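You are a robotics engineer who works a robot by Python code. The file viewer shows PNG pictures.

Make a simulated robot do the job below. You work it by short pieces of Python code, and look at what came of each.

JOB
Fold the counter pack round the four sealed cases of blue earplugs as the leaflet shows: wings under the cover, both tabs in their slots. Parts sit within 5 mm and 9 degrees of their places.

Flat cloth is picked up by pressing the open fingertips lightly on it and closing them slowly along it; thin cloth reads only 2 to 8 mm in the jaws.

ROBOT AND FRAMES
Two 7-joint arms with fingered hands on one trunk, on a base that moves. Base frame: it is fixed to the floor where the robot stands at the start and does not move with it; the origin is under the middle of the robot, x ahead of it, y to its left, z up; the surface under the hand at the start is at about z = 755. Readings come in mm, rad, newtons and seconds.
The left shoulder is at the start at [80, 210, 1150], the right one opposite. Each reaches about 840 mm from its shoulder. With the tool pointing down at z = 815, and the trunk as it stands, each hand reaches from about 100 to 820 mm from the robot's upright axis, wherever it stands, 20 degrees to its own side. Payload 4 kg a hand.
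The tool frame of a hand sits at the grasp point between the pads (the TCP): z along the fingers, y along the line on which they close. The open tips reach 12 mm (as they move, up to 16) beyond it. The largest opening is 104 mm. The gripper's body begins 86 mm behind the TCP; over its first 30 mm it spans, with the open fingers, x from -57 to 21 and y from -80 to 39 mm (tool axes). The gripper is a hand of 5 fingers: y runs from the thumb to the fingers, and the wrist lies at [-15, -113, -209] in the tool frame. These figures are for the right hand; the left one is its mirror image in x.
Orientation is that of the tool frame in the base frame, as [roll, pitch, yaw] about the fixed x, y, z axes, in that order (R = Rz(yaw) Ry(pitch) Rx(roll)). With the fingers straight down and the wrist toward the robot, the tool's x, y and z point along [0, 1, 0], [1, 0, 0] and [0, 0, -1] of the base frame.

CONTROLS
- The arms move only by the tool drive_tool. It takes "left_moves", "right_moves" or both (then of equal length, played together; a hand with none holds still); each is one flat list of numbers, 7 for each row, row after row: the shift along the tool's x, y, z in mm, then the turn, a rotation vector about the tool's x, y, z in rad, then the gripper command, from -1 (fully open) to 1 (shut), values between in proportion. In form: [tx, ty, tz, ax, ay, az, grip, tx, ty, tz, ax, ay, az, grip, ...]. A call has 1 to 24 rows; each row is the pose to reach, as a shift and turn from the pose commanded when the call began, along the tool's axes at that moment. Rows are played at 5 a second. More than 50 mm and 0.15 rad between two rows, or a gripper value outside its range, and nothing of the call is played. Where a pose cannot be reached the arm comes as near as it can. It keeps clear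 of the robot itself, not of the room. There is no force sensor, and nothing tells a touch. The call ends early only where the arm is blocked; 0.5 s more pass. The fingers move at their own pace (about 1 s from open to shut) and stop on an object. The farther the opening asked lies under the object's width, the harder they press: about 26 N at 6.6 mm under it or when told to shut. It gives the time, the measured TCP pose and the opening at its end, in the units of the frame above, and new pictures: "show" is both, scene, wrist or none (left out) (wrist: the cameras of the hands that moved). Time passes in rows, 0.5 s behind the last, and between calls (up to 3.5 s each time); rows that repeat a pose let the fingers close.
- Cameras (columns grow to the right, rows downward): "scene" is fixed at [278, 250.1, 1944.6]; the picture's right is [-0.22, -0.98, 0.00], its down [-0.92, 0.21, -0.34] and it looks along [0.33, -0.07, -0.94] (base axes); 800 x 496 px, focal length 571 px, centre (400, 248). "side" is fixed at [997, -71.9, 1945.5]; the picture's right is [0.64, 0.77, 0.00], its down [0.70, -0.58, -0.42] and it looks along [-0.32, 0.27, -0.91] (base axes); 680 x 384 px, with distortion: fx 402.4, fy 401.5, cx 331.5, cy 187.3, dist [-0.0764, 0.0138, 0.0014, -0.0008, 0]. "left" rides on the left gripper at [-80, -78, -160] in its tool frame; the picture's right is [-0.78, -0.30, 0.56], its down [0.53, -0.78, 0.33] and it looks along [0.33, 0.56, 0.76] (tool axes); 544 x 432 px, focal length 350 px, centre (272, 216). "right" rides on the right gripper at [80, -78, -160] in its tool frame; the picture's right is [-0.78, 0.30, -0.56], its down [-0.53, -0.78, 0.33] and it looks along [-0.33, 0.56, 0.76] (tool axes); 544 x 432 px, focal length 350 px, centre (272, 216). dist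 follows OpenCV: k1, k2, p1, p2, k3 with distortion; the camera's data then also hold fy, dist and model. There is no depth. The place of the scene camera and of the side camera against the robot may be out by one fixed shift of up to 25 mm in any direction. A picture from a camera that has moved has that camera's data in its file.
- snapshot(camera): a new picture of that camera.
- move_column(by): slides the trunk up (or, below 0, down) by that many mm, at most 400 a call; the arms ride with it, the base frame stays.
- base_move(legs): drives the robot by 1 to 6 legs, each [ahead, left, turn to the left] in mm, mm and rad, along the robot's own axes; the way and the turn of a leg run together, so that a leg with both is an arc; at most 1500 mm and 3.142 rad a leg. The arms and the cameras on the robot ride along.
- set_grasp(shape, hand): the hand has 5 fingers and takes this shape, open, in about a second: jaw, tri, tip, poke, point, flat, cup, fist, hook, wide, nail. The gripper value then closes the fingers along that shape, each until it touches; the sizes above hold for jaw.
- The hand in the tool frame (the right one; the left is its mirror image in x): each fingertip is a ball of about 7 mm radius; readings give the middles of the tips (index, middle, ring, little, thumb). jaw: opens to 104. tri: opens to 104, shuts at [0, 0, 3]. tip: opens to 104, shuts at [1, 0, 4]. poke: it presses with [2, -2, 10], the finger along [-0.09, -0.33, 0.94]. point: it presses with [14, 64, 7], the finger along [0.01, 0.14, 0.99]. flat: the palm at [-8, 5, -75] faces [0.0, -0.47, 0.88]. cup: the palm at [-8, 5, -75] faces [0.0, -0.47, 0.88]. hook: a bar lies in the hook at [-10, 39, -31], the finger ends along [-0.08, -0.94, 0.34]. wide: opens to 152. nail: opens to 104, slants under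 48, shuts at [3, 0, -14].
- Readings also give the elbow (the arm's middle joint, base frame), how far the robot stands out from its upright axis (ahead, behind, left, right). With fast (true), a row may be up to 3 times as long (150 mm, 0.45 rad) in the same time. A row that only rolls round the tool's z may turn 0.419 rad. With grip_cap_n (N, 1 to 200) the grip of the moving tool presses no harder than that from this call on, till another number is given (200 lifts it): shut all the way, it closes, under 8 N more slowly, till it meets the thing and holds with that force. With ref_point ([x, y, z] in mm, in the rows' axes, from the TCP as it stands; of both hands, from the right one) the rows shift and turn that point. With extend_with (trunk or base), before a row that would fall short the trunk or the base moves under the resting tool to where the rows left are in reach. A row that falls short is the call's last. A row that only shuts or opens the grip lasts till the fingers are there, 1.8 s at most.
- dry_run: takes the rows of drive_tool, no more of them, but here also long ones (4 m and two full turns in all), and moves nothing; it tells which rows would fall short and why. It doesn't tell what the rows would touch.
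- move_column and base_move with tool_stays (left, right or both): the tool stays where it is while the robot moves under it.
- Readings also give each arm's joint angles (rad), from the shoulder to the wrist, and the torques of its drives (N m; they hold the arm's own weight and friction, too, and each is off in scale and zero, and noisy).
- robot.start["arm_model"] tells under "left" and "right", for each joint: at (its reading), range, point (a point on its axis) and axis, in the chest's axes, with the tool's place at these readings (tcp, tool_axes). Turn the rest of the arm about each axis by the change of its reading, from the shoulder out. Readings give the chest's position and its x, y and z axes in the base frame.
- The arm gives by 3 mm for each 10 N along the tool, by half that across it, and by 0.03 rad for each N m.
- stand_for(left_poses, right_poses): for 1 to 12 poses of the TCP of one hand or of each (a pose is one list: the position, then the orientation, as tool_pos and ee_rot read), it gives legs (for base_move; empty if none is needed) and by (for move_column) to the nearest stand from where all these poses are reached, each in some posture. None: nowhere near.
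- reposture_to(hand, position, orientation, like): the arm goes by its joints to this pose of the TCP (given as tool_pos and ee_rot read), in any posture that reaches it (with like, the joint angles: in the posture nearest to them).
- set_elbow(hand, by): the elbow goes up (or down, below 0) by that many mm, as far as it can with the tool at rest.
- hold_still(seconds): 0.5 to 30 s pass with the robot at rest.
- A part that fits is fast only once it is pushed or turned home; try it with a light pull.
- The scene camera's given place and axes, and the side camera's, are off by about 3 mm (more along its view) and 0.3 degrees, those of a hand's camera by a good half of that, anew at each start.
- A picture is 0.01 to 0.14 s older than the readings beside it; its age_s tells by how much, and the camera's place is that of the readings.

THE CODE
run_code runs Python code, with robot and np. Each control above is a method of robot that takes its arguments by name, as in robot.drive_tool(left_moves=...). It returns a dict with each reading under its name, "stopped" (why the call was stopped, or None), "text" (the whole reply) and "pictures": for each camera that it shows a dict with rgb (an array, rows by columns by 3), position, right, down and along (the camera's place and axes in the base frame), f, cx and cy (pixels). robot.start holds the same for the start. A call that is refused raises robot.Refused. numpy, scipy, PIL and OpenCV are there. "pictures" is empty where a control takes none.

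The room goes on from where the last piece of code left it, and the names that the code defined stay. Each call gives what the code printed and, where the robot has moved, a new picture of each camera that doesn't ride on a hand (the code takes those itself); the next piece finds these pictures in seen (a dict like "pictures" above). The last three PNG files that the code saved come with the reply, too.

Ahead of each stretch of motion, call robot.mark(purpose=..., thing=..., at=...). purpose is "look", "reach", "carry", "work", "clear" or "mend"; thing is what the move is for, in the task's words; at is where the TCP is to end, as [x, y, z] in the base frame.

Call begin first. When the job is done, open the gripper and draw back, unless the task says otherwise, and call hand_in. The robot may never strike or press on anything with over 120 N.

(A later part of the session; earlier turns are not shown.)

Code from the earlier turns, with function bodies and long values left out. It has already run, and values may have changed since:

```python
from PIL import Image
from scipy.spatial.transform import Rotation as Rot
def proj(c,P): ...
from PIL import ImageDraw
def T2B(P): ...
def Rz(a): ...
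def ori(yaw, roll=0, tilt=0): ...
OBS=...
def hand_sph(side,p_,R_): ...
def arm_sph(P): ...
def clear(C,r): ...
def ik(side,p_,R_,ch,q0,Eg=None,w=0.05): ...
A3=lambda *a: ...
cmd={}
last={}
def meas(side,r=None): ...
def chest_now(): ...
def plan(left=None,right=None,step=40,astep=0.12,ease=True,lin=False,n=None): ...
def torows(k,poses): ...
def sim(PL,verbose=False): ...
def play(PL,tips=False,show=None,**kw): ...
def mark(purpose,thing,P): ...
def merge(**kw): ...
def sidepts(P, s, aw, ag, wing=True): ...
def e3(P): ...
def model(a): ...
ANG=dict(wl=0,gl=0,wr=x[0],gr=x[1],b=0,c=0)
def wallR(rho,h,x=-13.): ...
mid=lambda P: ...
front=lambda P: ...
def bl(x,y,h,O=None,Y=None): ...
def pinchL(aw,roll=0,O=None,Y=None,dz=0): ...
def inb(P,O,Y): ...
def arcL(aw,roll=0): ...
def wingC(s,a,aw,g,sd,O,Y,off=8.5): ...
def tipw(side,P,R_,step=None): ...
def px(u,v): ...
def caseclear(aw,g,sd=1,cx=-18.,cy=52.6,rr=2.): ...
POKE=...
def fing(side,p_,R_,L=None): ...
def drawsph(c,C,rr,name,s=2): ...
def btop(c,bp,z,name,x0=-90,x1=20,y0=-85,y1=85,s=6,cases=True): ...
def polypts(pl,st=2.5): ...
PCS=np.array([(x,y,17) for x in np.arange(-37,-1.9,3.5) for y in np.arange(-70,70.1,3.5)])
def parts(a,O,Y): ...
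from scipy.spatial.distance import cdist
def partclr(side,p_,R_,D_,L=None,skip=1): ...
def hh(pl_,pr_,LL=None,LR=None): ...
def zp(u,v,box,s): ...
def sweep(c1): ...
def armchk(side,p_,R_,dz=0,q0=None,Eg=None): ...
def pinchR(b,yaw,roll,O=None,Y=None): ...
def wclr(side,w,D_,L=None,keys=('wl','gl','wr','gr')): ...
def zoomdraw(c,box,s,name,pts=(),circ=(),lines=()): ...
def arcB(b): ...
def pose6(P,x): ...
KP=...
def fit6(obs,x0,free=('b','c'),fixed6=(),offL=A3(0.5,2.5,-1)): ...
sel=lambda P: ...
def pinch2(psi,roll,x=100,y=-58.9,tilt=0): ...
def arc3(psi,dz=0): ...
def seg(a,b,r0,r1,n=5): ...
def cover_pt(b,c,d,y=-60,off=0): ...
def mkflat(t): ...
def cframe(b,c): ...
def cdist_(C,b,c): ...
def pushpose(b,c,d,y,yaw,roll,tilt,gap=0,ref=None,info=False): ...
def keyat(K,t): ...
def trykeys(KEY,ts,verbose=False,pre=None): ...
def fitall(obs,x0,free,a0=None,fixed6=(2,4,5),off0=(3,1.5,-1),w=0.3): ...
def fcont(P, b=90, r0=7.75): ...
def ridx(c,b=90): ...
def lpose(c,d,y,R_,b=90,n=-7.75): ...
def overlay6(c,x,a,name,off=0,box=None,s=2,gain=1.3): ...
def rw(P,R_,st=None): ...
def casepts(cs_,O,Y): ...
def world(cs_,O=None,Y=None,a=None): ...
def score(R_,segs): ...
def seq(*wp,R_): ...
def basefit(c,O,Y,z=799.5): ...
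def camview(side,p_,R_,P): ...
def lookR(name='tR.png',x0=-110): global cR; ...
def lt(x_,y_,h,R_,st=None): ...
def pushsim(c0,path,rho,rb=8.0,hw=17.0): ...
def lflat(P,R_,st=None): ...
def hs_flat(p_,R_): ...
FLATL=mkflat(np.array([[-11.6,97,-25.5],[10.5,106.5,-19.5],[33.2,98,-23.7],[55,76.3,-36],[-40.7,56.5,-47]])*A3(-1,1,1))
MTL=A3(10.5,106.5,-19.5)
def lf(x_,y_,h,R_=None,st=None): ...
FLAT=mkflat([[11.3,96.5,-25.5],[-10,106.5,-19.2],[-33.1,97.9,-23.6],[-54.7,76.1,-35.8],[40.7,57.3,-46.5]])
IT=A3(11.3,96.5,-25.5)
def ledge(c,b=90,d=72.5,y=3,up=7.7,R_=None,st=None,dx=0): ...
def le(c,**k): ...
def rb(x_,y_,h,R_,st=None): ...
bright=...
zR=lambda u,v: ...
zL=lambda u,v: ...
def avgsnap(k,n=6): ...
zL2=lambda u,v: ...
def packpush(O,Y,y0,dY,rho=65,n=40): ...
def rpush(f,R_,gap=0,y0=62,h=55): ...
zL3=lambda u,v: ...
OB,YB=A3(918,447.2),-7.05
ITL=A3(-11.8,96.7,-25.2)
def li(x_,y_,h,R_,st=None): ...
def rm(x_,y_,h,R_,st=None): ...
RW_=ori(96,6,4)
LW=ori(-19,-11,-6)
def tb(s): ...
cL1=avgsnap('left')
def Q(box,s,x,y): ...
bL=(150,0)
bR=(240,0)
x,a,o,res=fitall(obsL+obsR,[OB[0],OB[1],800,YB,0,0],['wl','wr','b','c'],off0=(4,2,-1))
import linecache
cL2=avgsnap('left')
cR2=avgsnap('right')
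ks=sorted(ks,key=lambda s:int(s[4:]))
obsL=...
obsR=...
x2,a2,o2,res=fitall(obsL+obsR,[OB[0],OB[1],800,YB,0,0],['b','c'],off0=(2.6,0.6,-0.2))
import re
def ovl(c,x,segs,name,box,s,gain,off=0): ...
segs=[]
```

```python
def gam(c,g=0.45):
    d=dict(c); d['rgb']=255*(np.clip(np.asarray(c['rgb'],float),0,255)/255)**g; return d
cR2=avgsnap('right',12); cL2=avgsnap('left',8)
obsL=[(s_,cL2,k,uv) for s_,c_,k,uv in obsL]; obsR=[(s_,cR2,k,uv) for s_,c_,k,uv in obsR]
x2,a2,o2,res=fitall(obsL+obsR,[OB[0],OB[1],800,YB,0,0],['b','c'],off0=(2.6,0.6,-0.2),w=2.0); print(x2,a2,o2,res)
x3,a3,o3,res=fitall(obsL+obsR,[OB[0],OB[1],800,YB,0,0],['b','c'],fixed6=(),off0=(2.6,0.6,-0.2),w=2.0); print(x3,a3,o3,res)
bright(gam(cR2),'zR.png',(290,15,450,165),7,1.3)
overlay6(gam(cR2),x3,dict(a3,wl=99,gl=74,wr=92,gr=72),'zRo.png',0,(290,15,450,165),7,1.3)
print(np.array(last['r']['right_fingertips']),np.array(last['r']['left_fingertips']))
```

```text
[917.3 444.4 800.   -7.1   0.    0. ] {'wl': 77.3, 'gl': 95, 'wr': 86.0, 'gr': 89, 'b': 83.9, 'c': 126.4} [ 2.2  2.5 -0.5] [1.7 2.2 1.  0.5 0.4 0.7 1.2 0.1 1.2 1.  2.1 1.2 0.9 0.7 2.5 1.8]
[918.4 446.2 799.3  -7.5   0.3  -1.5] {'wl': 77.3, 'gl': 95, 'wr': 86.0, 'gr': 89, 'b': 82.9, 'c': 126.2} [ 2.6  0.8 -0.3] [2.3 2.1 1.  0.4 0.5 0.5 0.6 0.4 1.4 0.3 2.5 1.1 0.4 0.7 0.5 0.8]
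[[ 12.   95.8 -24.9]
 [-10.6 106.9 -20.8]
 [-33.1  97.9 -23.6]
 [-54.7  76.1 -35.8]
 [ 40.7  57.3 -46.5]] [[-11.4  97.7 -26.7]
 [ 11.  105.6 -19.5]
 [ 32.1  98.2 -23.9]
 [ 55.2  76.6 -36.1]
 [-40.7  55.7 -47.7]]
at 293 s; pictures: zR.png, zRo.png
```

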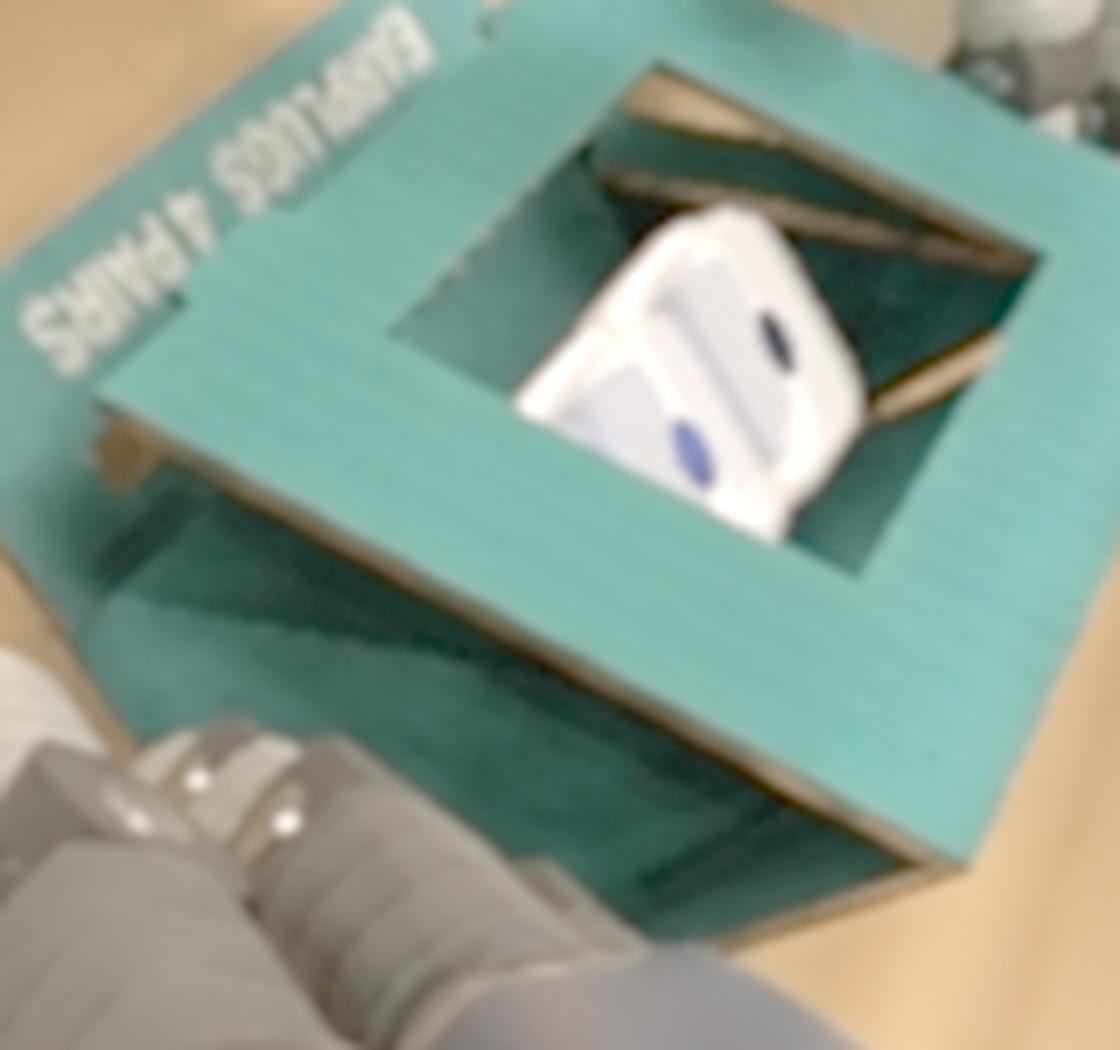

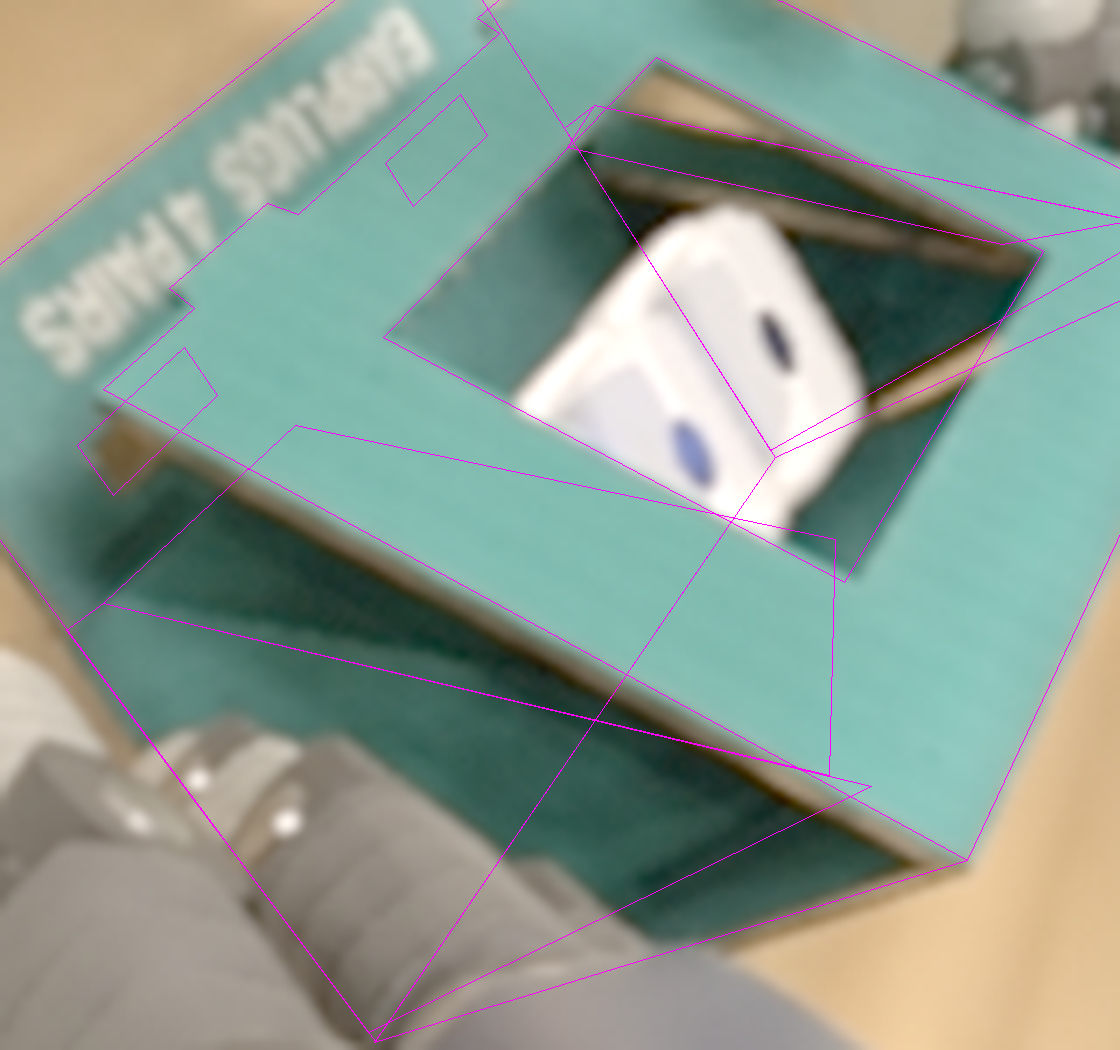

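```python
print(MTL,ITL,IT)
def rect(c,O,Y,z,name,xr=(-95,15),yr=(-90,90),s=6,gain=1.5,marks=True):
    xs=np.arange(xr[1],xr[0],-1/s); ys=np.arange(yr[1],yr[0],-1/s); X,Yy=np.meshgrid(xs,ys,indexing='ij')
    P=np.c_[(np.c_[X.ravel(),Yy.ravel()]@Rz(Y)[:2,:2].T)+O,np.full(X.size,z)]
    uv=proj(c,T2B(P)).reshape(*X.shape,2).astype(np.float32)
    import cv2
    im=Image.fromarray(np.clip(cv2.remap(np.asarray(c['rgb'],np.float32),uv[...,0],uv[...,1],cv2.INTER_CUBIC)*gain,0,255).astype(np.uint8)); d=ImageDraw.Draw(im)
    f=lambda x,y:((yr[1]-y)*s,(xr[1]-x)*s)
    if marks:
        for y in (55.5,18.5,-18.5,-55.5): d.rectangle([f(-2,y+17.5),f(-37,y-17.5)],outline=(255,0,255))
    for y in range(-80,81,10): d.text(f(xr[1],y),str(y),fill=(255,255,0)); d.line([f(xr[1]-2,y),f(xr[1]-4,y)],fill=(255,255,0))
    im.save(name)
rect(cL2,x2[:2]+o2[:2],x2[3],816.5+o2[2],'rc2.png',gain=1.2)
xo,ao,oo=x,a,o
rect(cL1,xo[:2]+oo[:2],xo[3],816.5+oo[2],'rc1.png',gain=1.2)
```

```text
[ 10.5 106.5 -19.5] [-11.8  96.7 -25.2] [ 11.3  96.5 -25.5]
at 293 s; pictures: rc2.png, rc1.png
```

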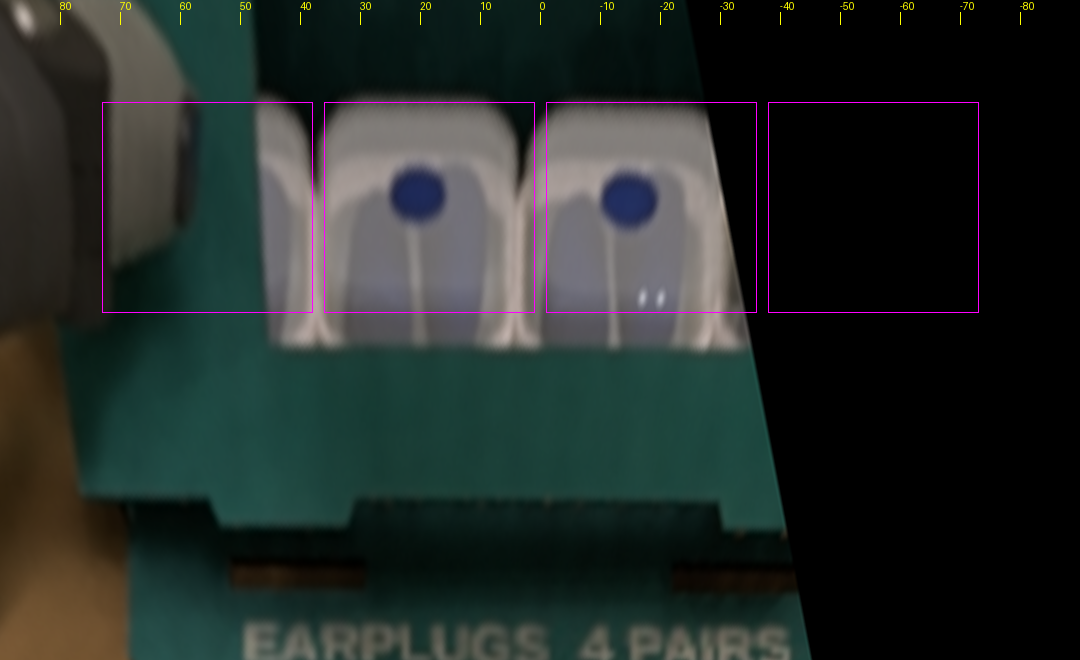

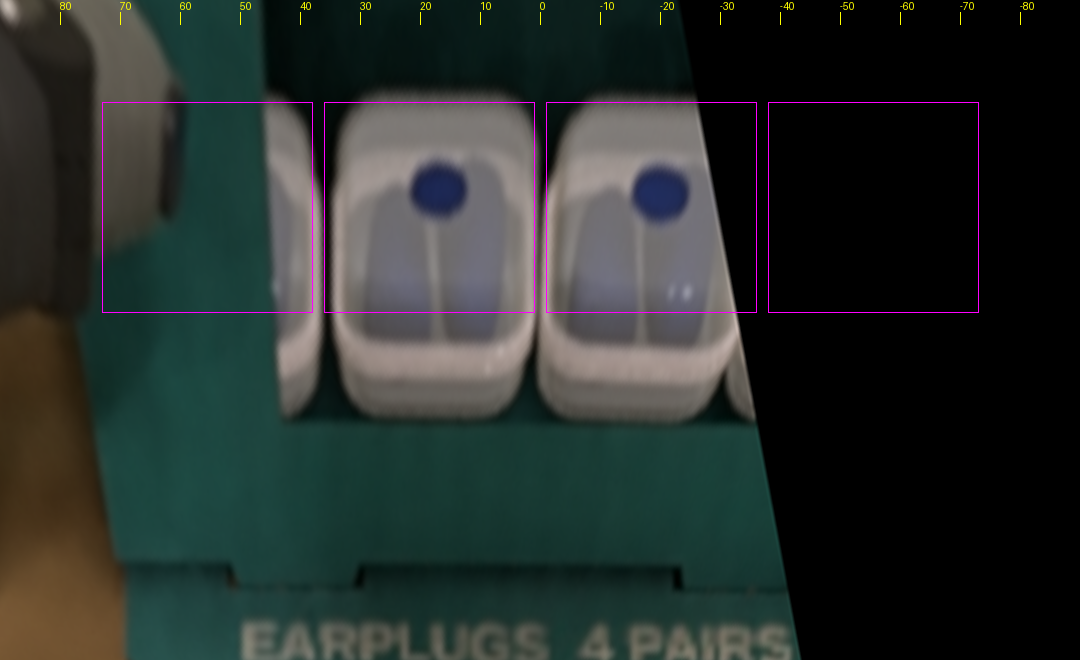

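```python
OB=A3(918.0,445.6); YB=-7.2; ANG.update(b=84,c=126,wl=99,gl=74,wr=106,gr=72)
print(len(FLATL)); 
C,rr=fing('left',*meas('left'),FLATL); D_=parts(ANG,OB,YB)
dc=cdist(C,D_['c']).min(1)-rr-0.75; dw=np.minimum(cdist(C,D_['wl']).min(1),cdist(C,D_['gl']).min(1))-rr-0.75
for i in range(len(C)):
    if i<14 or i>53: print(i,np.round(np.r_[inb(C[i],OB,YB),C[i,2]-800],0),round(rr[i],1),'cover %.1f wall %.1f'%(dc[i],dw[i]))
C,rr=fing('right',*meas('right'),FLAT)
for k in ('wr','gr','b','c'):
    d=cdist(C,D_[k]).min(1)-rr-0.75; i=d.argmin(); print(k,i,round(d[i],1),np.round(np.r_[inb(C[i],OB,YB),C[i,2]-800],0))
```

```text
64
0 [-13.  79.  39.] 7.0 cover 4.5 wall 2.5
1 [-18.  80.  41.] 7.3 cover 0.1 wall 3.4
2 [-24.  81.  44.] 7.6 cover -2.3 wall 5.2
3 [-30.  81.  46.] 7.9 cover -1.0 wall 8.8
4 [-35.  82.  49.] 8.2 cover 2.5 wall 13.3
5 [-41.  83.  51.] 8.5 cover 6.7 wall 18.2
6 [-47.  84.  54.] 8.8 cover 11.3 wall 23.3
7 [-53.  85.  56.] 9.2 cover 15.9 wall 28.5
8 [-58.  86.  59.] 9.5 cover 20.6 wall 33.8
9 [-64.  87.  61.] 9.8 cover 25.3 wall 39.2
10 [-70.  88.  64.] 10.1 cover 30.0 wall 44.6
11 [-75.  89.  66.] 10.4 cover 34.8 wall 50.0
12 [-81.  90.  69.] 10.7 cover 39.5 wall 55.4
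13 [-87.  91.  71.] 11.0 cover 44.3 wall 60.9
54 [-60.  55.  50.] 8.0 cover 13.2 wall 24.2
55 [-69.  58.  54.] 8.9 cover 20.6 wall 33.1
56 [-79.  61.  58.] 9.8 cover 28.0 wall 42.0
57 [-88.  64.  63.] 10.7 cover 35.4 wall 50.9
58 [-97.  67.  67.] 11.6 cover 42.8 wall 59.8
59 [-106.   70.   71.] 12.4 cover 50.4 wall 68.8
60 [-115.   73.   75.] 13.3 cover 58.4 wall 77.7
61 [-124.   76.   80.] 14.2 cover 66.7 wall 86.6
62 [-134.   79.   84.] 15.1 cover 75.3 wall 95.6
63 [-143.   82.   88.] 16.0 cover 84.1 wall 104.7
wr 14 2.7 [-18. -82.  13.]
gr 14 16.7 [-18. -82.  13.]
b 28 2.8 [  6. -85.  20.]
c 0 20.2 [-37. -96.  17.]
at 293 s; pictures: none, as the robot has not moved
```

```python
from scipy.spatial import cKDTree
def trees(states,wl):
    T={}
    T['cov']=cKDTree(np.vstack([np.vstack([parts(dict(ANG,b=b_,c=c_),OB,YB)[k] for k in ('b','c')]) for b_,c_ in states]))
    Dw=parts(dict(ANG,wl=wl),OB,YB); T['wall']=cKDTree(np.vstack([Dw['wl'],Dw['gl']])); T['base']=cKDTree(Dw['base'])
    return T
TT=trees([(84,126),(76,120),(68,114)],112)
def wally(phi,h): a_=np.radians(phi-90); return 74.6+(7.75-h*np.sin(a_))/np.cos(a_)
ch=chest_now(); q0=np.array(last['r']['left_joint angles']); out=[]
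TH=A3(-40.7,55.7,-47.7)
for nm,tip,i0 in (('idx',ITL,0),('thumb',TH,54),('mid',MTL,14)):
  for h,xx in ((28,-11),(33,-9),(24,-14)):
    for yaw in range(-60,1,8):
      for roll in range(-20,41,10):
        for tilt in range(-15,46,10):
            R_=ori(yaw,roll,tilt); p_=bl(xx,wally(112,h),h)-R_@tip
            C,rr=fing('left',p_,R_,FLATL)
            dc=(TT['cov'].query(C)[0]-rr-0.75).min()
            if dc<2.5: continue
            dt=(C[:,2]-rr-800).min()
            if dt<3: continue
            dw=np.delete(TT['wall'].query(C)[0]-rr-0.75,[i0,i0+1]).min()
            if dw<0: continue
            hc=clear(*hs_flat(p_,R_))
            if hc[0]<18: continue
            q,e,P=ik('left',p_,R_,ch,q0); ac=clear(*arm_sph(P))
            if e>1 or ac[0]<18: continue
            out.append((nm,h,xx,yaw,roll,tilt,round(dc,1),round(dt,1),round(dw,1),hc[:2],ac[:2],round(np.degrees(Rot.from_matrix(R_@LW.T).magnitude())),np.round(q,2).tolist()))
out.sort(key=lambda t:t[11]); print(len(out))
for t in out[:30]: print(t)
```

```text
0
at 293 s; pictures: none, as the robot has not moved
```

```python
print(OBS)
def search(L,tips,TT,phi,yaws,rolls,tilts,hs,flat=True):
    out=[]
    for nm,tip,i0 in tips:
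      for h,xx in hs:
        for yaw in yaws:
          for roll in rolls:
            for tilt in tilts:
                R_=ori(yaw,roll,tilt); p_=bl(xx,wally(phi,h),h)-R_@tip
                C,rr=fing('left',p_,R_,L)
                dc=(TT['cov'].query(C)[0]-rr-0.75).min()
                dt=(C[:,2]-rr-800).min()
                dw=np.delete(TT['wall'].query(C)[0]-rr-0.75,[i0,i0+1]).min()
                if dc<-1 or dt<1 or dw<-1: continue
                hc=clear(*(hs_flat(p_,R_) if flat else hand_sph('left',p_,R_)))
                if hc[0]<0: continue
                q,e,P=ik('left',p_,R_,ch,q0); ac=clear(*arm_sph(P))
                out.append((nm,h,xx,yaw,roll,tilt,round(dc,1),round(dt,1),round(dw,1),hc[:2],ac[:2],round(e),round(np.degrees(Rot.from_matrix(R_@LW.T).magnitude())),np.round(q,2).tolist()))
    return out
TT1=trees([(84,126)],110)
out=search(FLATL,(('idx',ITL,0),('thumb',TH,54),('mid',MTL,14)),TT1,110,range(-60,1,8),range(-20,41,10),range(-15,46,10),((28,-8),(22,-10),(33,-7)))
sc=lambda t:min(t[6]*5,t[7]*5,t[9][0],t[10][0])-t[11]
out.sort(key=lambda t:-sc(t)); print(len(out))
for t in out[:14]: print(t)
out2=search(POKE,(('poke',A3(-2,-1,3),0),),TT,112,range(-100,61,20),range(-10,51,10),range(-35,36,10),((28,-10),(33,-9)),False)
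out2.sort(key=lambda t:-sc(t)); print(len(out2))
for t in out2[:14]: print(t)
```

```text
{'K': (array([612., 435., 798.]), array([   8., -426.,    0.]), array([155.,   2., 266.])), 'C': (array([853.,  69., 798.]), array([   8., -426.,    0.]), array([155.,   2., 266.])), 'Ks1': (array([700., 348., 798.]), array([95.,  0.,  0.]), array([  0.,   0., 110.])), 'Ks2': (array([700.,  98., 798.]), array([95.,  0.,  0.]), array([  0.,   0., 110.])), 'wallB': (array([1112., -800.,    0.]), array([   0., 1600.,    0.]), array([   0.,    0., 2500.])), 'wallL': (array([570., 703.,   0.]), array([600.,   0.,   0.]), array([   0.,    0., 2500.])), 'door': (array([-300.,  850.,    0.]), array([900.,   0.,   0.]), array([   0.,    0., 2500.])), 'wallR': (array([-600., -785.,    0.]), array([1800.,    0.,    0.]), array([   0.,    0., 2500.]))}
99
('idx', 22, -10, -60, 0, 25, np.float64(4.1), np.float64(5.7), np.float64(8.6), (19, 'wallL'), (21, 'wallL'), 0, 51, [-0.08, 0.54, -0.04, 0.62, 0.25, -1.14, -1.53])
('idx', 22, -10, -52, 0, 25, np.float64(3.2), np.float64(5.7), np.float64(8.1), (25, 'wallL'), (26, 'wallL'), 0, 45, [-0.1, 0.47, 0.03, 0.72, 0.21, -1.14, -1.41])
('idx', 22, -10, -60, -10, 25, np.float64(2.9), np.float64(9.3), np.float64(8.0), (36, 'wallL'), (38, 'wallL'), 0, 51, [-0.13, 0.4, 0.05, 0.82, 0.2, -1.06, -1.63])
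('idx', 22, -10, -60, -20, 15, np.float64(3.8), np.float64(14.7), np.float64(8.1), (14, 'wallL'), (16, 'wallL'), 0, 47, [-0.08, 0.3, 0.15, 0.85, 0.46, -0.92, -2.0])
('thumb', 22, -10, -36, -20, -5, np.float64(2.6), np.float64(7.7), np.float64(9.0), (25, 'wallL'), (26, 'wallL'), 0, 18, [-0.11, 0.31, 0.3, 0.57, 1.07, -0.61, -2.26])
('idx', 22, -10, -52, -20, 15, np.float64(2.5), np.float64(14.7), np.float64(7.2), (31, 'wallL'), (32, 'wallL'), 0, 41, [-0.16, 0.22, 0.2, 0.95, 0.42, -0.87, -1.83])
('idx', 22, -10, -52, -10, 15, np.float64(4.1), np.float64(10.8), np.float64(8.0), (12, 'wallL'), (13, 'wallL'), 0, 39, [-0.09, 0.34, 0.14, 0.82, 0.39, -1.0, -1.72])
('idx', 22, -10, -44, -20, 5, np.float64(2.3), np.float64(15.3), np.float64(6.5), (23, 'wallL'), (25, 'wallL'), 0, 29, [-0.14, 0.16, 0.27, 0.91, 0.68, -0.77, -1.96])
('idx', 22, -10, -36, 10, 25, np.float64(2.3), np.float64(2.3), np.float64(7.8), (15, 'wallL'), (16, 'wallL'), 0, 39, [-0.1, 0.45, 0.09, 0.72, 0.23, -1.21, -1.1])
('idx', 22, -10, -44, -10, 15, np.float64(2.0), np.float64(10.8), np.float64(7.2), (27, 'wallL'), (28, 'wallL'), 0, 32, [-0.15, 0.26, 0.2, 0.92, 0.35, -0.96, -1.56])
('thumb', 22, -10, -36, -20, -15, np.float64(2.5), np.float64(13.6), np.float64(8.4), (10, 'wallL'), (12, 'wallL'), 0, 20, [-0.01, 0.42, 0.48, 0.27, 1.28, -0.75, -2.7])
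('idx', 22, -10, -36, -10, 5, np.float64(1.9), np.float64(12.4), np.float64(6.3), (21, 'wallL'), (23, 'wallL'), 0, 20, [-0.14, 0.18, 0.28, 0.91, 0.6, -0.84, -1.68])
('idx', 22, -10, -36, 0, 15, np.float64(1.9), np.float64(7.0), np.float64(7.1), (17, 'wallL'), (19, 'wallL'), 0, 29, [-0.13, 0.3, 0.2, 0.87, 0.35, -1.04, -1.35])
('idx', 22, -10, -44, 0, 25, np.float64(1.8), np.float64(5.7), np.float64(7.6), (33, 'wallL'), (34, 'wallL'), 0, 40, [-0.14, 0.4, 0.09, 0.81, 0.18, -1.14, -1.27])
30
('poke', 33, -9, 60, 10, 35, np.float64(2.7), np.float64(24.8), np.float64(14.5), (86, 'wallL'), (57, 'K'), 0, 94, [-0.4, 0.47, 0.33, 0.69, -0.07, -1.02, 0.79])
('poke', 33, -9, 60, 20, 35, np.float64(2.5), np.float64(22.2), np.float64(17.3), (74, 'wallL'), (61, 'K'), 0, 98, [-0.45, 0.38, 0.46, 0.79, 0.05, -0.93, 0.74])
('poke', 33, -9, 60, 10, 25, np.float64(2.2), np.float64(26.0), np.float64(11.4), (83, 'K'), (33, 'K'), 0, 89, [-0.56, 0.37, 0.4, 0.84, -0.22, -0.93, 0.92])
('poke', 33, -9, 60, 20, 25, np.float64(2.0), np.float64(26.0), np.float64(14.6), (72, 'K'), (39, 'K'), 0, 93, [-0.61, 0.28, 0.51, 0.92, -0.07, -0.81, 0.87])
('poke', 33, -9, 40, 20, 25, np.float64(1.7), np.float64(26.0), np.float64(16.3), (80, 'wallL'), (58, 'K'), 0, 76, [-0.46, 0.35, 0.44, 0.82, 0.09, -0.85, 0.36])
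('poke', 33, -9, 40, 30, 35, np.float64(1.7), np.float64(18.3), np.float64(20.8), (37, 'wallL'), (39, 'wallL'), 0, 88, [-0.28, 0.43, 0.39, 0.66, 0.3, -0.93, 0.27])
('poke', 33, -9, 60, 30, 35, np.float64(1.6), np.float64(18.3), np.float64(19.4), (67, 'wallL'), (67, 'K'), 0, 103, [-0.48, 0.29, 0.54, 0.85, 0.22, -0.83, 0.68])
('poke', 33, -9, 40, 20, 35, np.float64(1.3), np.float64(22.2), np.float64(17.9), (55, 'wallL'), (57, 'wallL'), 0, 82, [-0.3, 0.49, 0.31, 0.63, 0.14, -0.97, 0.36])
('poke', 33, -9, 40, 30, 25, np.float64(1.1), np.float64(23.6), np.float64(19.1), (60, 'wallL'), (62, 'wallL'), 0, 82, [-0.42, 0.3, 0.47, 0.82, 0.33, -0.79, 0.23])
('poke', 33, -9, 60, 30, 25, np.float64(1.1), np.float64(23.6), np.float64(16.9), (70, 'K'), (53, 'K'), 0, 97, [-0.63, 0.2, 0.56, 0.95, 0.13, -0.67, 0.81])
('poke', 33, -9, 40, 20, 15, np.float64(0.6), np.float64(26.0), np.float64(15.2), (69, 'K'), (46, 'K'), 0, 71, [-0.61, 0.23, 0.5, 0.95, 0.06, -0.68, 0.41])
('poke', 33, -9, 40, 40, 35, np.float64(0.6), np.float64(12.3), np.float64(22.8), (24, 'wallL'), (26, 'wallL'), 0, 94, [-0.24, 0.39, 0.42, 0.65, 0.5, -0.89, 0.16])
('poke', 33, -9, 60, 0, 35, np.float64(0.6), np.float64(26.0), np.float64(11.6), (83, 'wallB'), (62, 'K'), 0, 90, [-0.34, 0.59, 0.13, 0.52, -0.11, -1.08, 0.84])
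('poke', 33, -9, 60, 0, 25, np.float64(0.4), np.float64(26.0), np.float64(8.1), (99, 'K'), (35, 'K'), 0, 86, [-0.49, 0.47, 0.23, 0.71, -0.3, -1.04, 0.97])
at 293 s; pictures: none, as the robot has not moved
```

```python
OB=A3(917.8,443.6); YB=-7.2; ANG.update(b=84,c=126,wl=93,gl=74,wr=106,gr=72)
TT1=trees([(84,126)],111); out=[]
for h,xx in ((22,-10),(25,-10),(28,-9),(25,-7)):
  for yaw in range(-64,-20,4):
    for roll in range(-24,5,4):
      for tilt in range(-4,30,4):
        R_=ori(yaw,roll,tilt); p_=bl(xx,wally(111,h),h)-R_@ITL
        C,rr=fing('left',p_,R_,FLATL); d=TT1['cov'].query(C)[0]-rr-0.75
        dc=d[1:].min(); dt=(C[:,2]-rr-799).min()
        if dc<0.5 or dt<5: continue
        hc=clear(*hs_flat(bl(xx,87,h)-R_@ITL,R_))
        if hc[0]<14: continue
        q,e,P=ik('left',p_,R_,ch,q0); ac=clear(*arm_sph(P))
        out.append((h,xx,yaw,roll,tilt,round(float(dc),1),int(d[1:].argmin())+1,round(float(d[54:].min()),1),round(float(dt),1),hc[:2],ac[:2],round(e),round(np.degrees(Rot.from_matrix(R_@LW.T).magnitude())),np.round(q,2).tolist()))
for hh_ in ((22,-10),(25,-10),(25,-7),(28,-9)):
    o_=[t for t in out if t[:2]==hh_]; o_.sort(key=lambda t:-min(t[5]*6,t[9][0])+t[12]*0.1); print(hh_,len(o_))
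    for t in o_[:6]: print('  ',t)
```

```text
(22, -10) 104
   (22, -10, -60, 0, 28, 3.3, 4, 16.2, 6.4, (21, 'wallL'), (35, 'wallL'), 0, 52, [-0.11, 0.53, -0.05, 0.64, 0.2, -1.15, -1.47])
   (22, -10, -64, -12, 24, 3.3, 4, 13.5, 11.2, (21, 'wallL'), (35, 'wallL'), 0, 54, [-0.12, 0.4, 0.04, 0.81, 0.25, -1.04, -1.74])
   (22, -10, -60, -8, 24, 3.2, 4, 13.9, 9.7, (19, 'wallL'), (33, 'wallL'), 0, 50, [-0.12, 0.42, 0.04, 0.78, 0.23, -1.07, -1.63])
   (22, -10, -64, -4, 28, 3.2, 4, 15.8, 7.8, (25, 'wallL'), (40, 'wallL'), 0, 55, [-0.12, 0.51, -0.04, 0.69, 0.19, -1.13, -1.57])
   (22, -10, -64, 0, 28, 3.9, 4, 16.5, 6.4, (19, 'wallL'), (33, 'wallL'), 0, 55, [-0.1, 0.57, -0.08, 0.6, 0.22, -1.15, -1.53])
   (22, -10, -52, 4, 28, 2.9, 4, 16.7, 5.0, (17, 'wallL'), (31, 'wallL'), 0, 47, [-0.11, 0.52, -0.02, 0.65, 0.19, -1.19, -1.31])
(25, -10) 23
   (25, -10, -64, -8, 24, 1.9, 4, 16.7, 12.7, (15, 'wallL'), (30, 'wallL'), 0, 53, [-0.1, 0.45, 0.01, 0.75, 0.25, -1.09, -1.69])
   (25, -10, -64, 0, 28, 1.9, 4, 18.8, 9.4, (19, 'wallL'), (34, 'wallL'), 0, 55, [-0.1, 0.56, -0.07, 0.62, 0.21, -1.16, -1.53])
   (25, -10, -56, 4, 28, 1.5, 4, 19.4, 8.0, (15, 'wallL'), (30, 'wallL'), 0, 50, [-0.1, 0.55, -0.05, 0.62, 0.21, -1.19, -1.37])
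   (25, -10, -64, -20, 20, 1.5, 16, 12.5, 17.8, (15, 'wallL'), (30, 'wallL'), 0, 53, [-0.12, 0.31, 0.11, 0.89, 0.36, -0.95, -1.94])
   (25, -10, -64, -12, 24, 1.5, 4, 15.6, 14.2, (21, 'wallL'), (36, 'wallL'), 0, 54, [-0.12, 0.4, 0.05, 0.82, 0.24, -1.05, -1.74])
   (25, -10, -56, -4, 24, 1.3, 4, 17.2, 11.2, (16, 'wallL'), (31, 'wallL'), 0, 47, [-0.12, 0.44, 0.04, 0.77, 0.22, -1.12, -1.52])
(25, -7) 40
   (25, -7, -64, -8, 24, 2.5, 4, 15.2, 12.7, (16, 'wallL'), (31, 'wallL'), 0, 53, [-0.1, 0.46, 0.01, 0.74, 0.25, -1.08, -1.69])
   (25, -7, -64, 0, 28, 2.5, 4, 17.3, 9.4, (20, 'wallL'), (35, 'wallL'), 0, 55, [-0.11, 0.57, -0.08, 0.6, 0.22, -1.16, -1.52])
   (25, -7, -60, 4, 28, 2.6, 4, 17.8, 8.0, (14, 'wallL'), (29, 'wallL'), 0, 53, [-0.1, 0.6, -0.09, 0.55, 0.23, -1.18, -1.43])
   (25, -7, -64, -20, 20, 2.2, 4, 11.2, 17.8, (16, 'wallL'), (31, 'wallL'), 0, 53, [-0.12, 0.32, 0.11, 0.88, 0.36, -0.95, -1.94])
   (25, -7, -56, 4, 28, 2.0, 4, 17.9, 8.0, (15, 'wallL'), (30, 'wallL'), 0, 50, [-0.1, 0.56, -0.06, 0.6, 0.21, -1.19, -1.37])
   (25, -7, -64, -12, 24, 1.9, 4, 14.2, 14.2, (21, 'wallL'), (36, 'wallL'), 0, 54, [-0.12, 0.41, 0.04, 0.81, 0.24, -1.05, -1.73])
(28, -9) 0
at 293 s; pictures: none, as the robot has not moved
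```

```python
iL=cmd['left'][0]+cmd['left'][1]@ITL; print(inb(iL,OB,YB),iL[2]-800, tb('right')[1])
Pl=plan(left=[li(-12.5,87,40,LW,3),li(-15,93,48,ori(-16,-10,-3),6),li(-20,95,66,ori(-8,-6,4),10)],n=9)['left']
Pr=plan(right=[rm(-17,-83.5,11,RW_,1.5),rm(-17,-84.2,8.3,RW_,2)],n=5)['right']
PL=merge(left=(0,Pl),right=(0,Pr)); sim(PL)
print([round((C[:,2]-rr-799).min(),1) for C,rr in [fing('right',*Pr[-1][:2],FLAT)]],[clear(*hs_flat(*l[:2]))[0] for l in Pl])
t=robot.dry_run(**{k+'_moves':torows(k,v) for k,v in PL.items()})['text']; print(t[:30])
if t.startswith('every'):
    mark('mend','left side wall of the counter pack',Pl[-1][0])
    r=play(PL)
    print(tb('left'),tb('right'))
    cL3=avgsnap('left'); cR3=avgsnap('right')
    bright(gam(cL3,0.7),'L3.png',(120,0,440,240),3.6,1.3); bright(gam(cR3,0.7),'R3.png',(240,0,500,180),4,1.3)
```

```text
[-12.5  79.6] 39.0 [-17.9, -79.3, 14.1]
sim left 9 rows arm (55, 'wallL', 13, 2) hand (17, 'K', 8, 8) err 0.0 elbow [ 454.3  454.7 1151.5] [-0.27, -0.09, 0.21, 1.3, 0.37, -0.7, -0.82]
sim right 9 rows arm (60, 'C', 13, 4) hand (51, 'K', 8, 0) err 0.0 elbow [ 888.6  -25.5 1252.4] [1.02, 0.81, -2.53, 1.14, 2.0, -0.05, -1.44]
[np.float64(2.3)] [35, 38, 40, 40, 37, 32, 27, 22, 17]
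every row is in reach
left fin
["left joints allow a turn about the tool's z of: [2.618, -0.175]", "right joints allow a turn about the tool's z of: [0.0, -2.967]"]
t 294.9 chest [ 529.2  246.5 1448.4] hd 28.2
left [813.  567.3 849.8] dev [-1.7 -1.   0.8] [-0.1 -0.   0.3] gap 0.0 elbow [ 449.7  456.6 1152.3] clr (80, 'wallL', 13) (17, 'K', 8) q [-0.28, -0.1, 0.2, 1.31, 0.37, -0.7, -0.81]
right [893.2 254.1 796.6] dev [-0.5 -0.3  1. ] [-0.   0.  -0.2] gap 0.0 elbow [ 889.7  -26.  1252. ] clr (60, 'C', 13) (51, 'K', 8) q [1.02, 0.81, -2.55, 1.16, 2.0, -0.03, -1.43]
[[-21.2, 93.9, 67.1], [-12.6, 117.5, 63.0], [-19.4, 138.1, 70.0], [-39.7, 160.0, 86.0], [-60.9, 63.1, 88.2]] [[-36.7, -99.7, 13.3], [-16.9, -84.5, 9.5], [6.6, -87.3, 16.6], [31.0, -102.9, 32.5], [-58.3, -142.8, 34.5]]
at 295 s; pictures: scene, side, L3.png, R3.png
```

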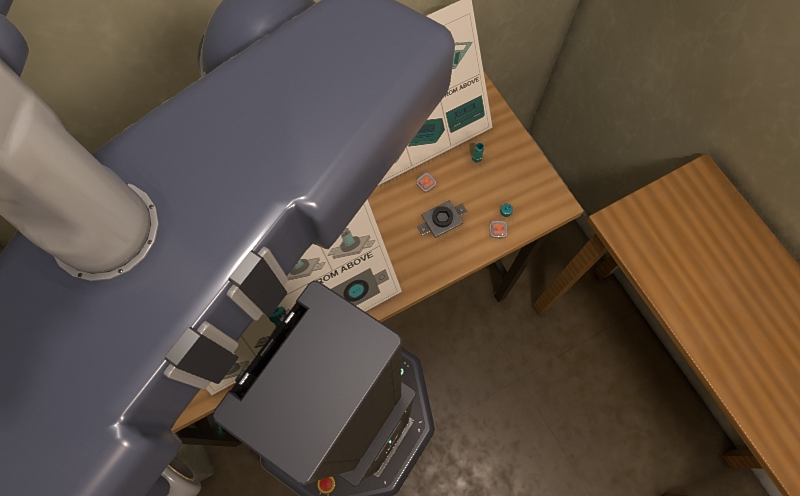

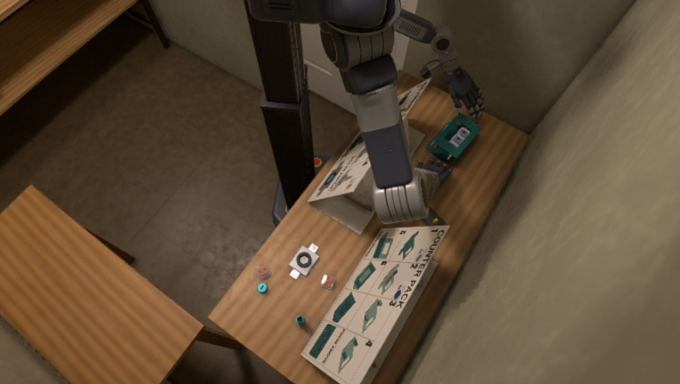

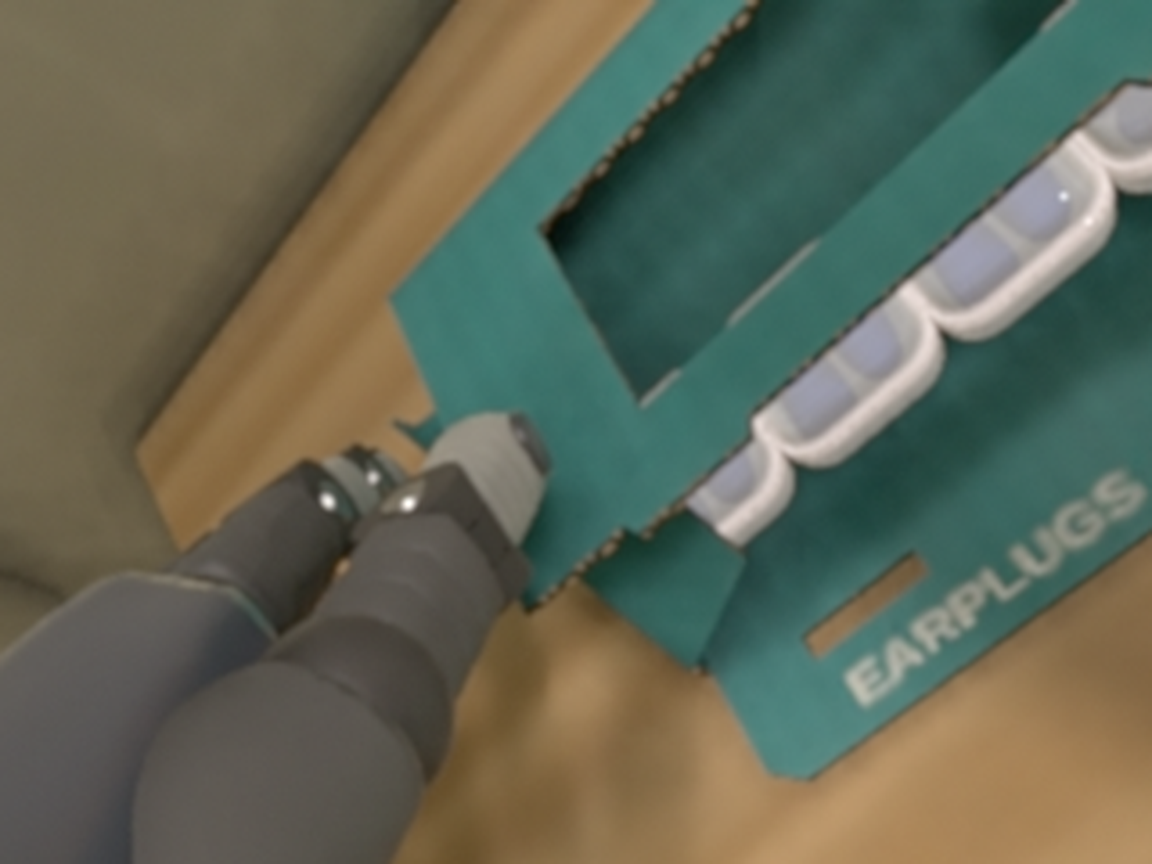

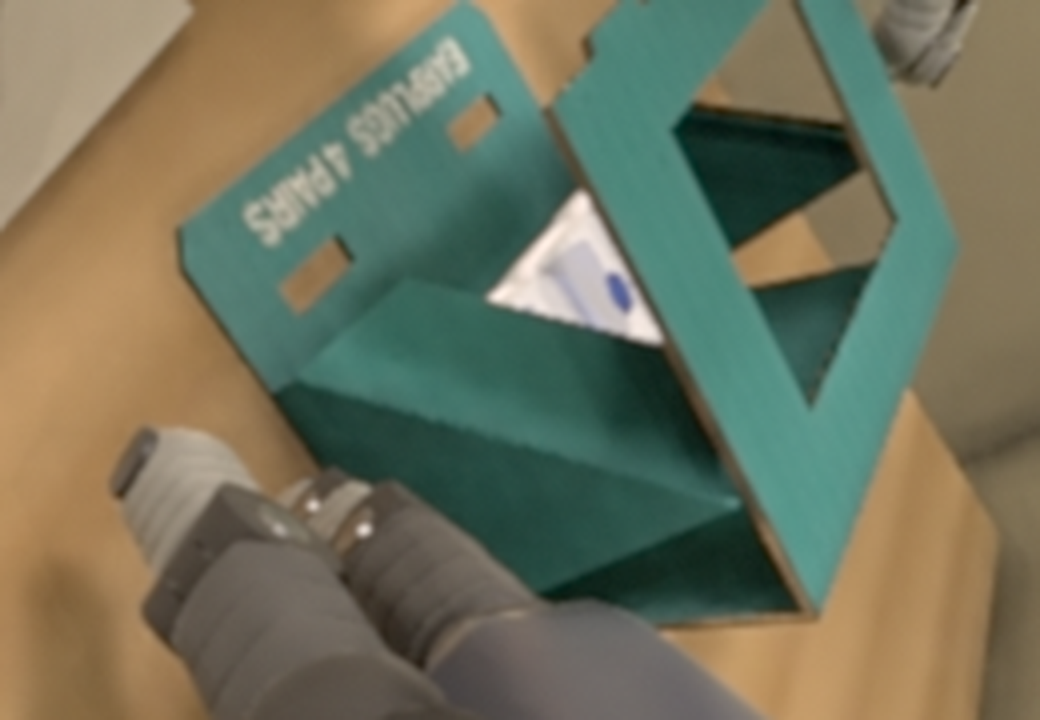

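```python
bL3=(120,0)
obsL=[('L',cL3,k,Q(bL3,3.6,*v)) for k,v in dict(tL=(388,299),cL=(527,608),wnL=(538,230),wfL=(642,407),bFL1=(810,778),bFL2=(772,775),ltop=(395,423),lnear=(746,556),sLfl=(818,660),sLbl=(804,637),sLbr=(915,552),sLfr=(928,572)).items()]
obsR=[('R',cR3,k,Q(bR,4,*v)) for k,v in dict(tR=(818,612),tL=(958,245),cR=(551,102),wnR=(811,410),wnL=(898,217),wfR=(671,130),bFR1=(179,230),bFR2=(183,270),rtop=(738,503),rnear=(405,279),sRfr=(278,288),sRbr=(296,315),sRbl=(354,260),sRfl=(336,235)).items()]
x4,a4,o4,res=fitall(obsL+obsR,[OB[0],OB[1],800,YB,0,0],['b','c','wl','wr','gl','gr'],a0=dict(ANG,b=68,c=113,wl=78,wr=88),off0=(2,2,-0.3),w=0.5); print(x4,a4,o4,res)
overlay6(gam(cL3,0.7),x4,a4,'L3o.png',o4,(120,0,440,240),3.6,1.3); overlay6(gam(cR3,0.7),x4,a4,'R3o.png',0,(240,0,500,180),4,1.3)
rect(cL3,x4[:2]+o4[:2],x4[3],810+o4[2],'rc3.png',gain=1.2)
```

```text
[917.  446.8 800.   -6.7   0.    0. ] {'wl': 78.2, 'gl': 74.9, 'wr': 89.0, 'gr': 73.3, 'b': 68.6, 'c': 107.4} [ 2.4  4.1 -0.6] [1.1 0.4 0.6 0.5 0.8 1.3 0.3 0.3 0.3 0.2 1.2 1.4 2.1 0.2 0.7 1.6 1.5 1.  0.7 0.8 0.5 0.9 0.1 0.8 0.3 0.8]
at 295 s; pictures: L3o.png, R3o.png, rc3.png
```

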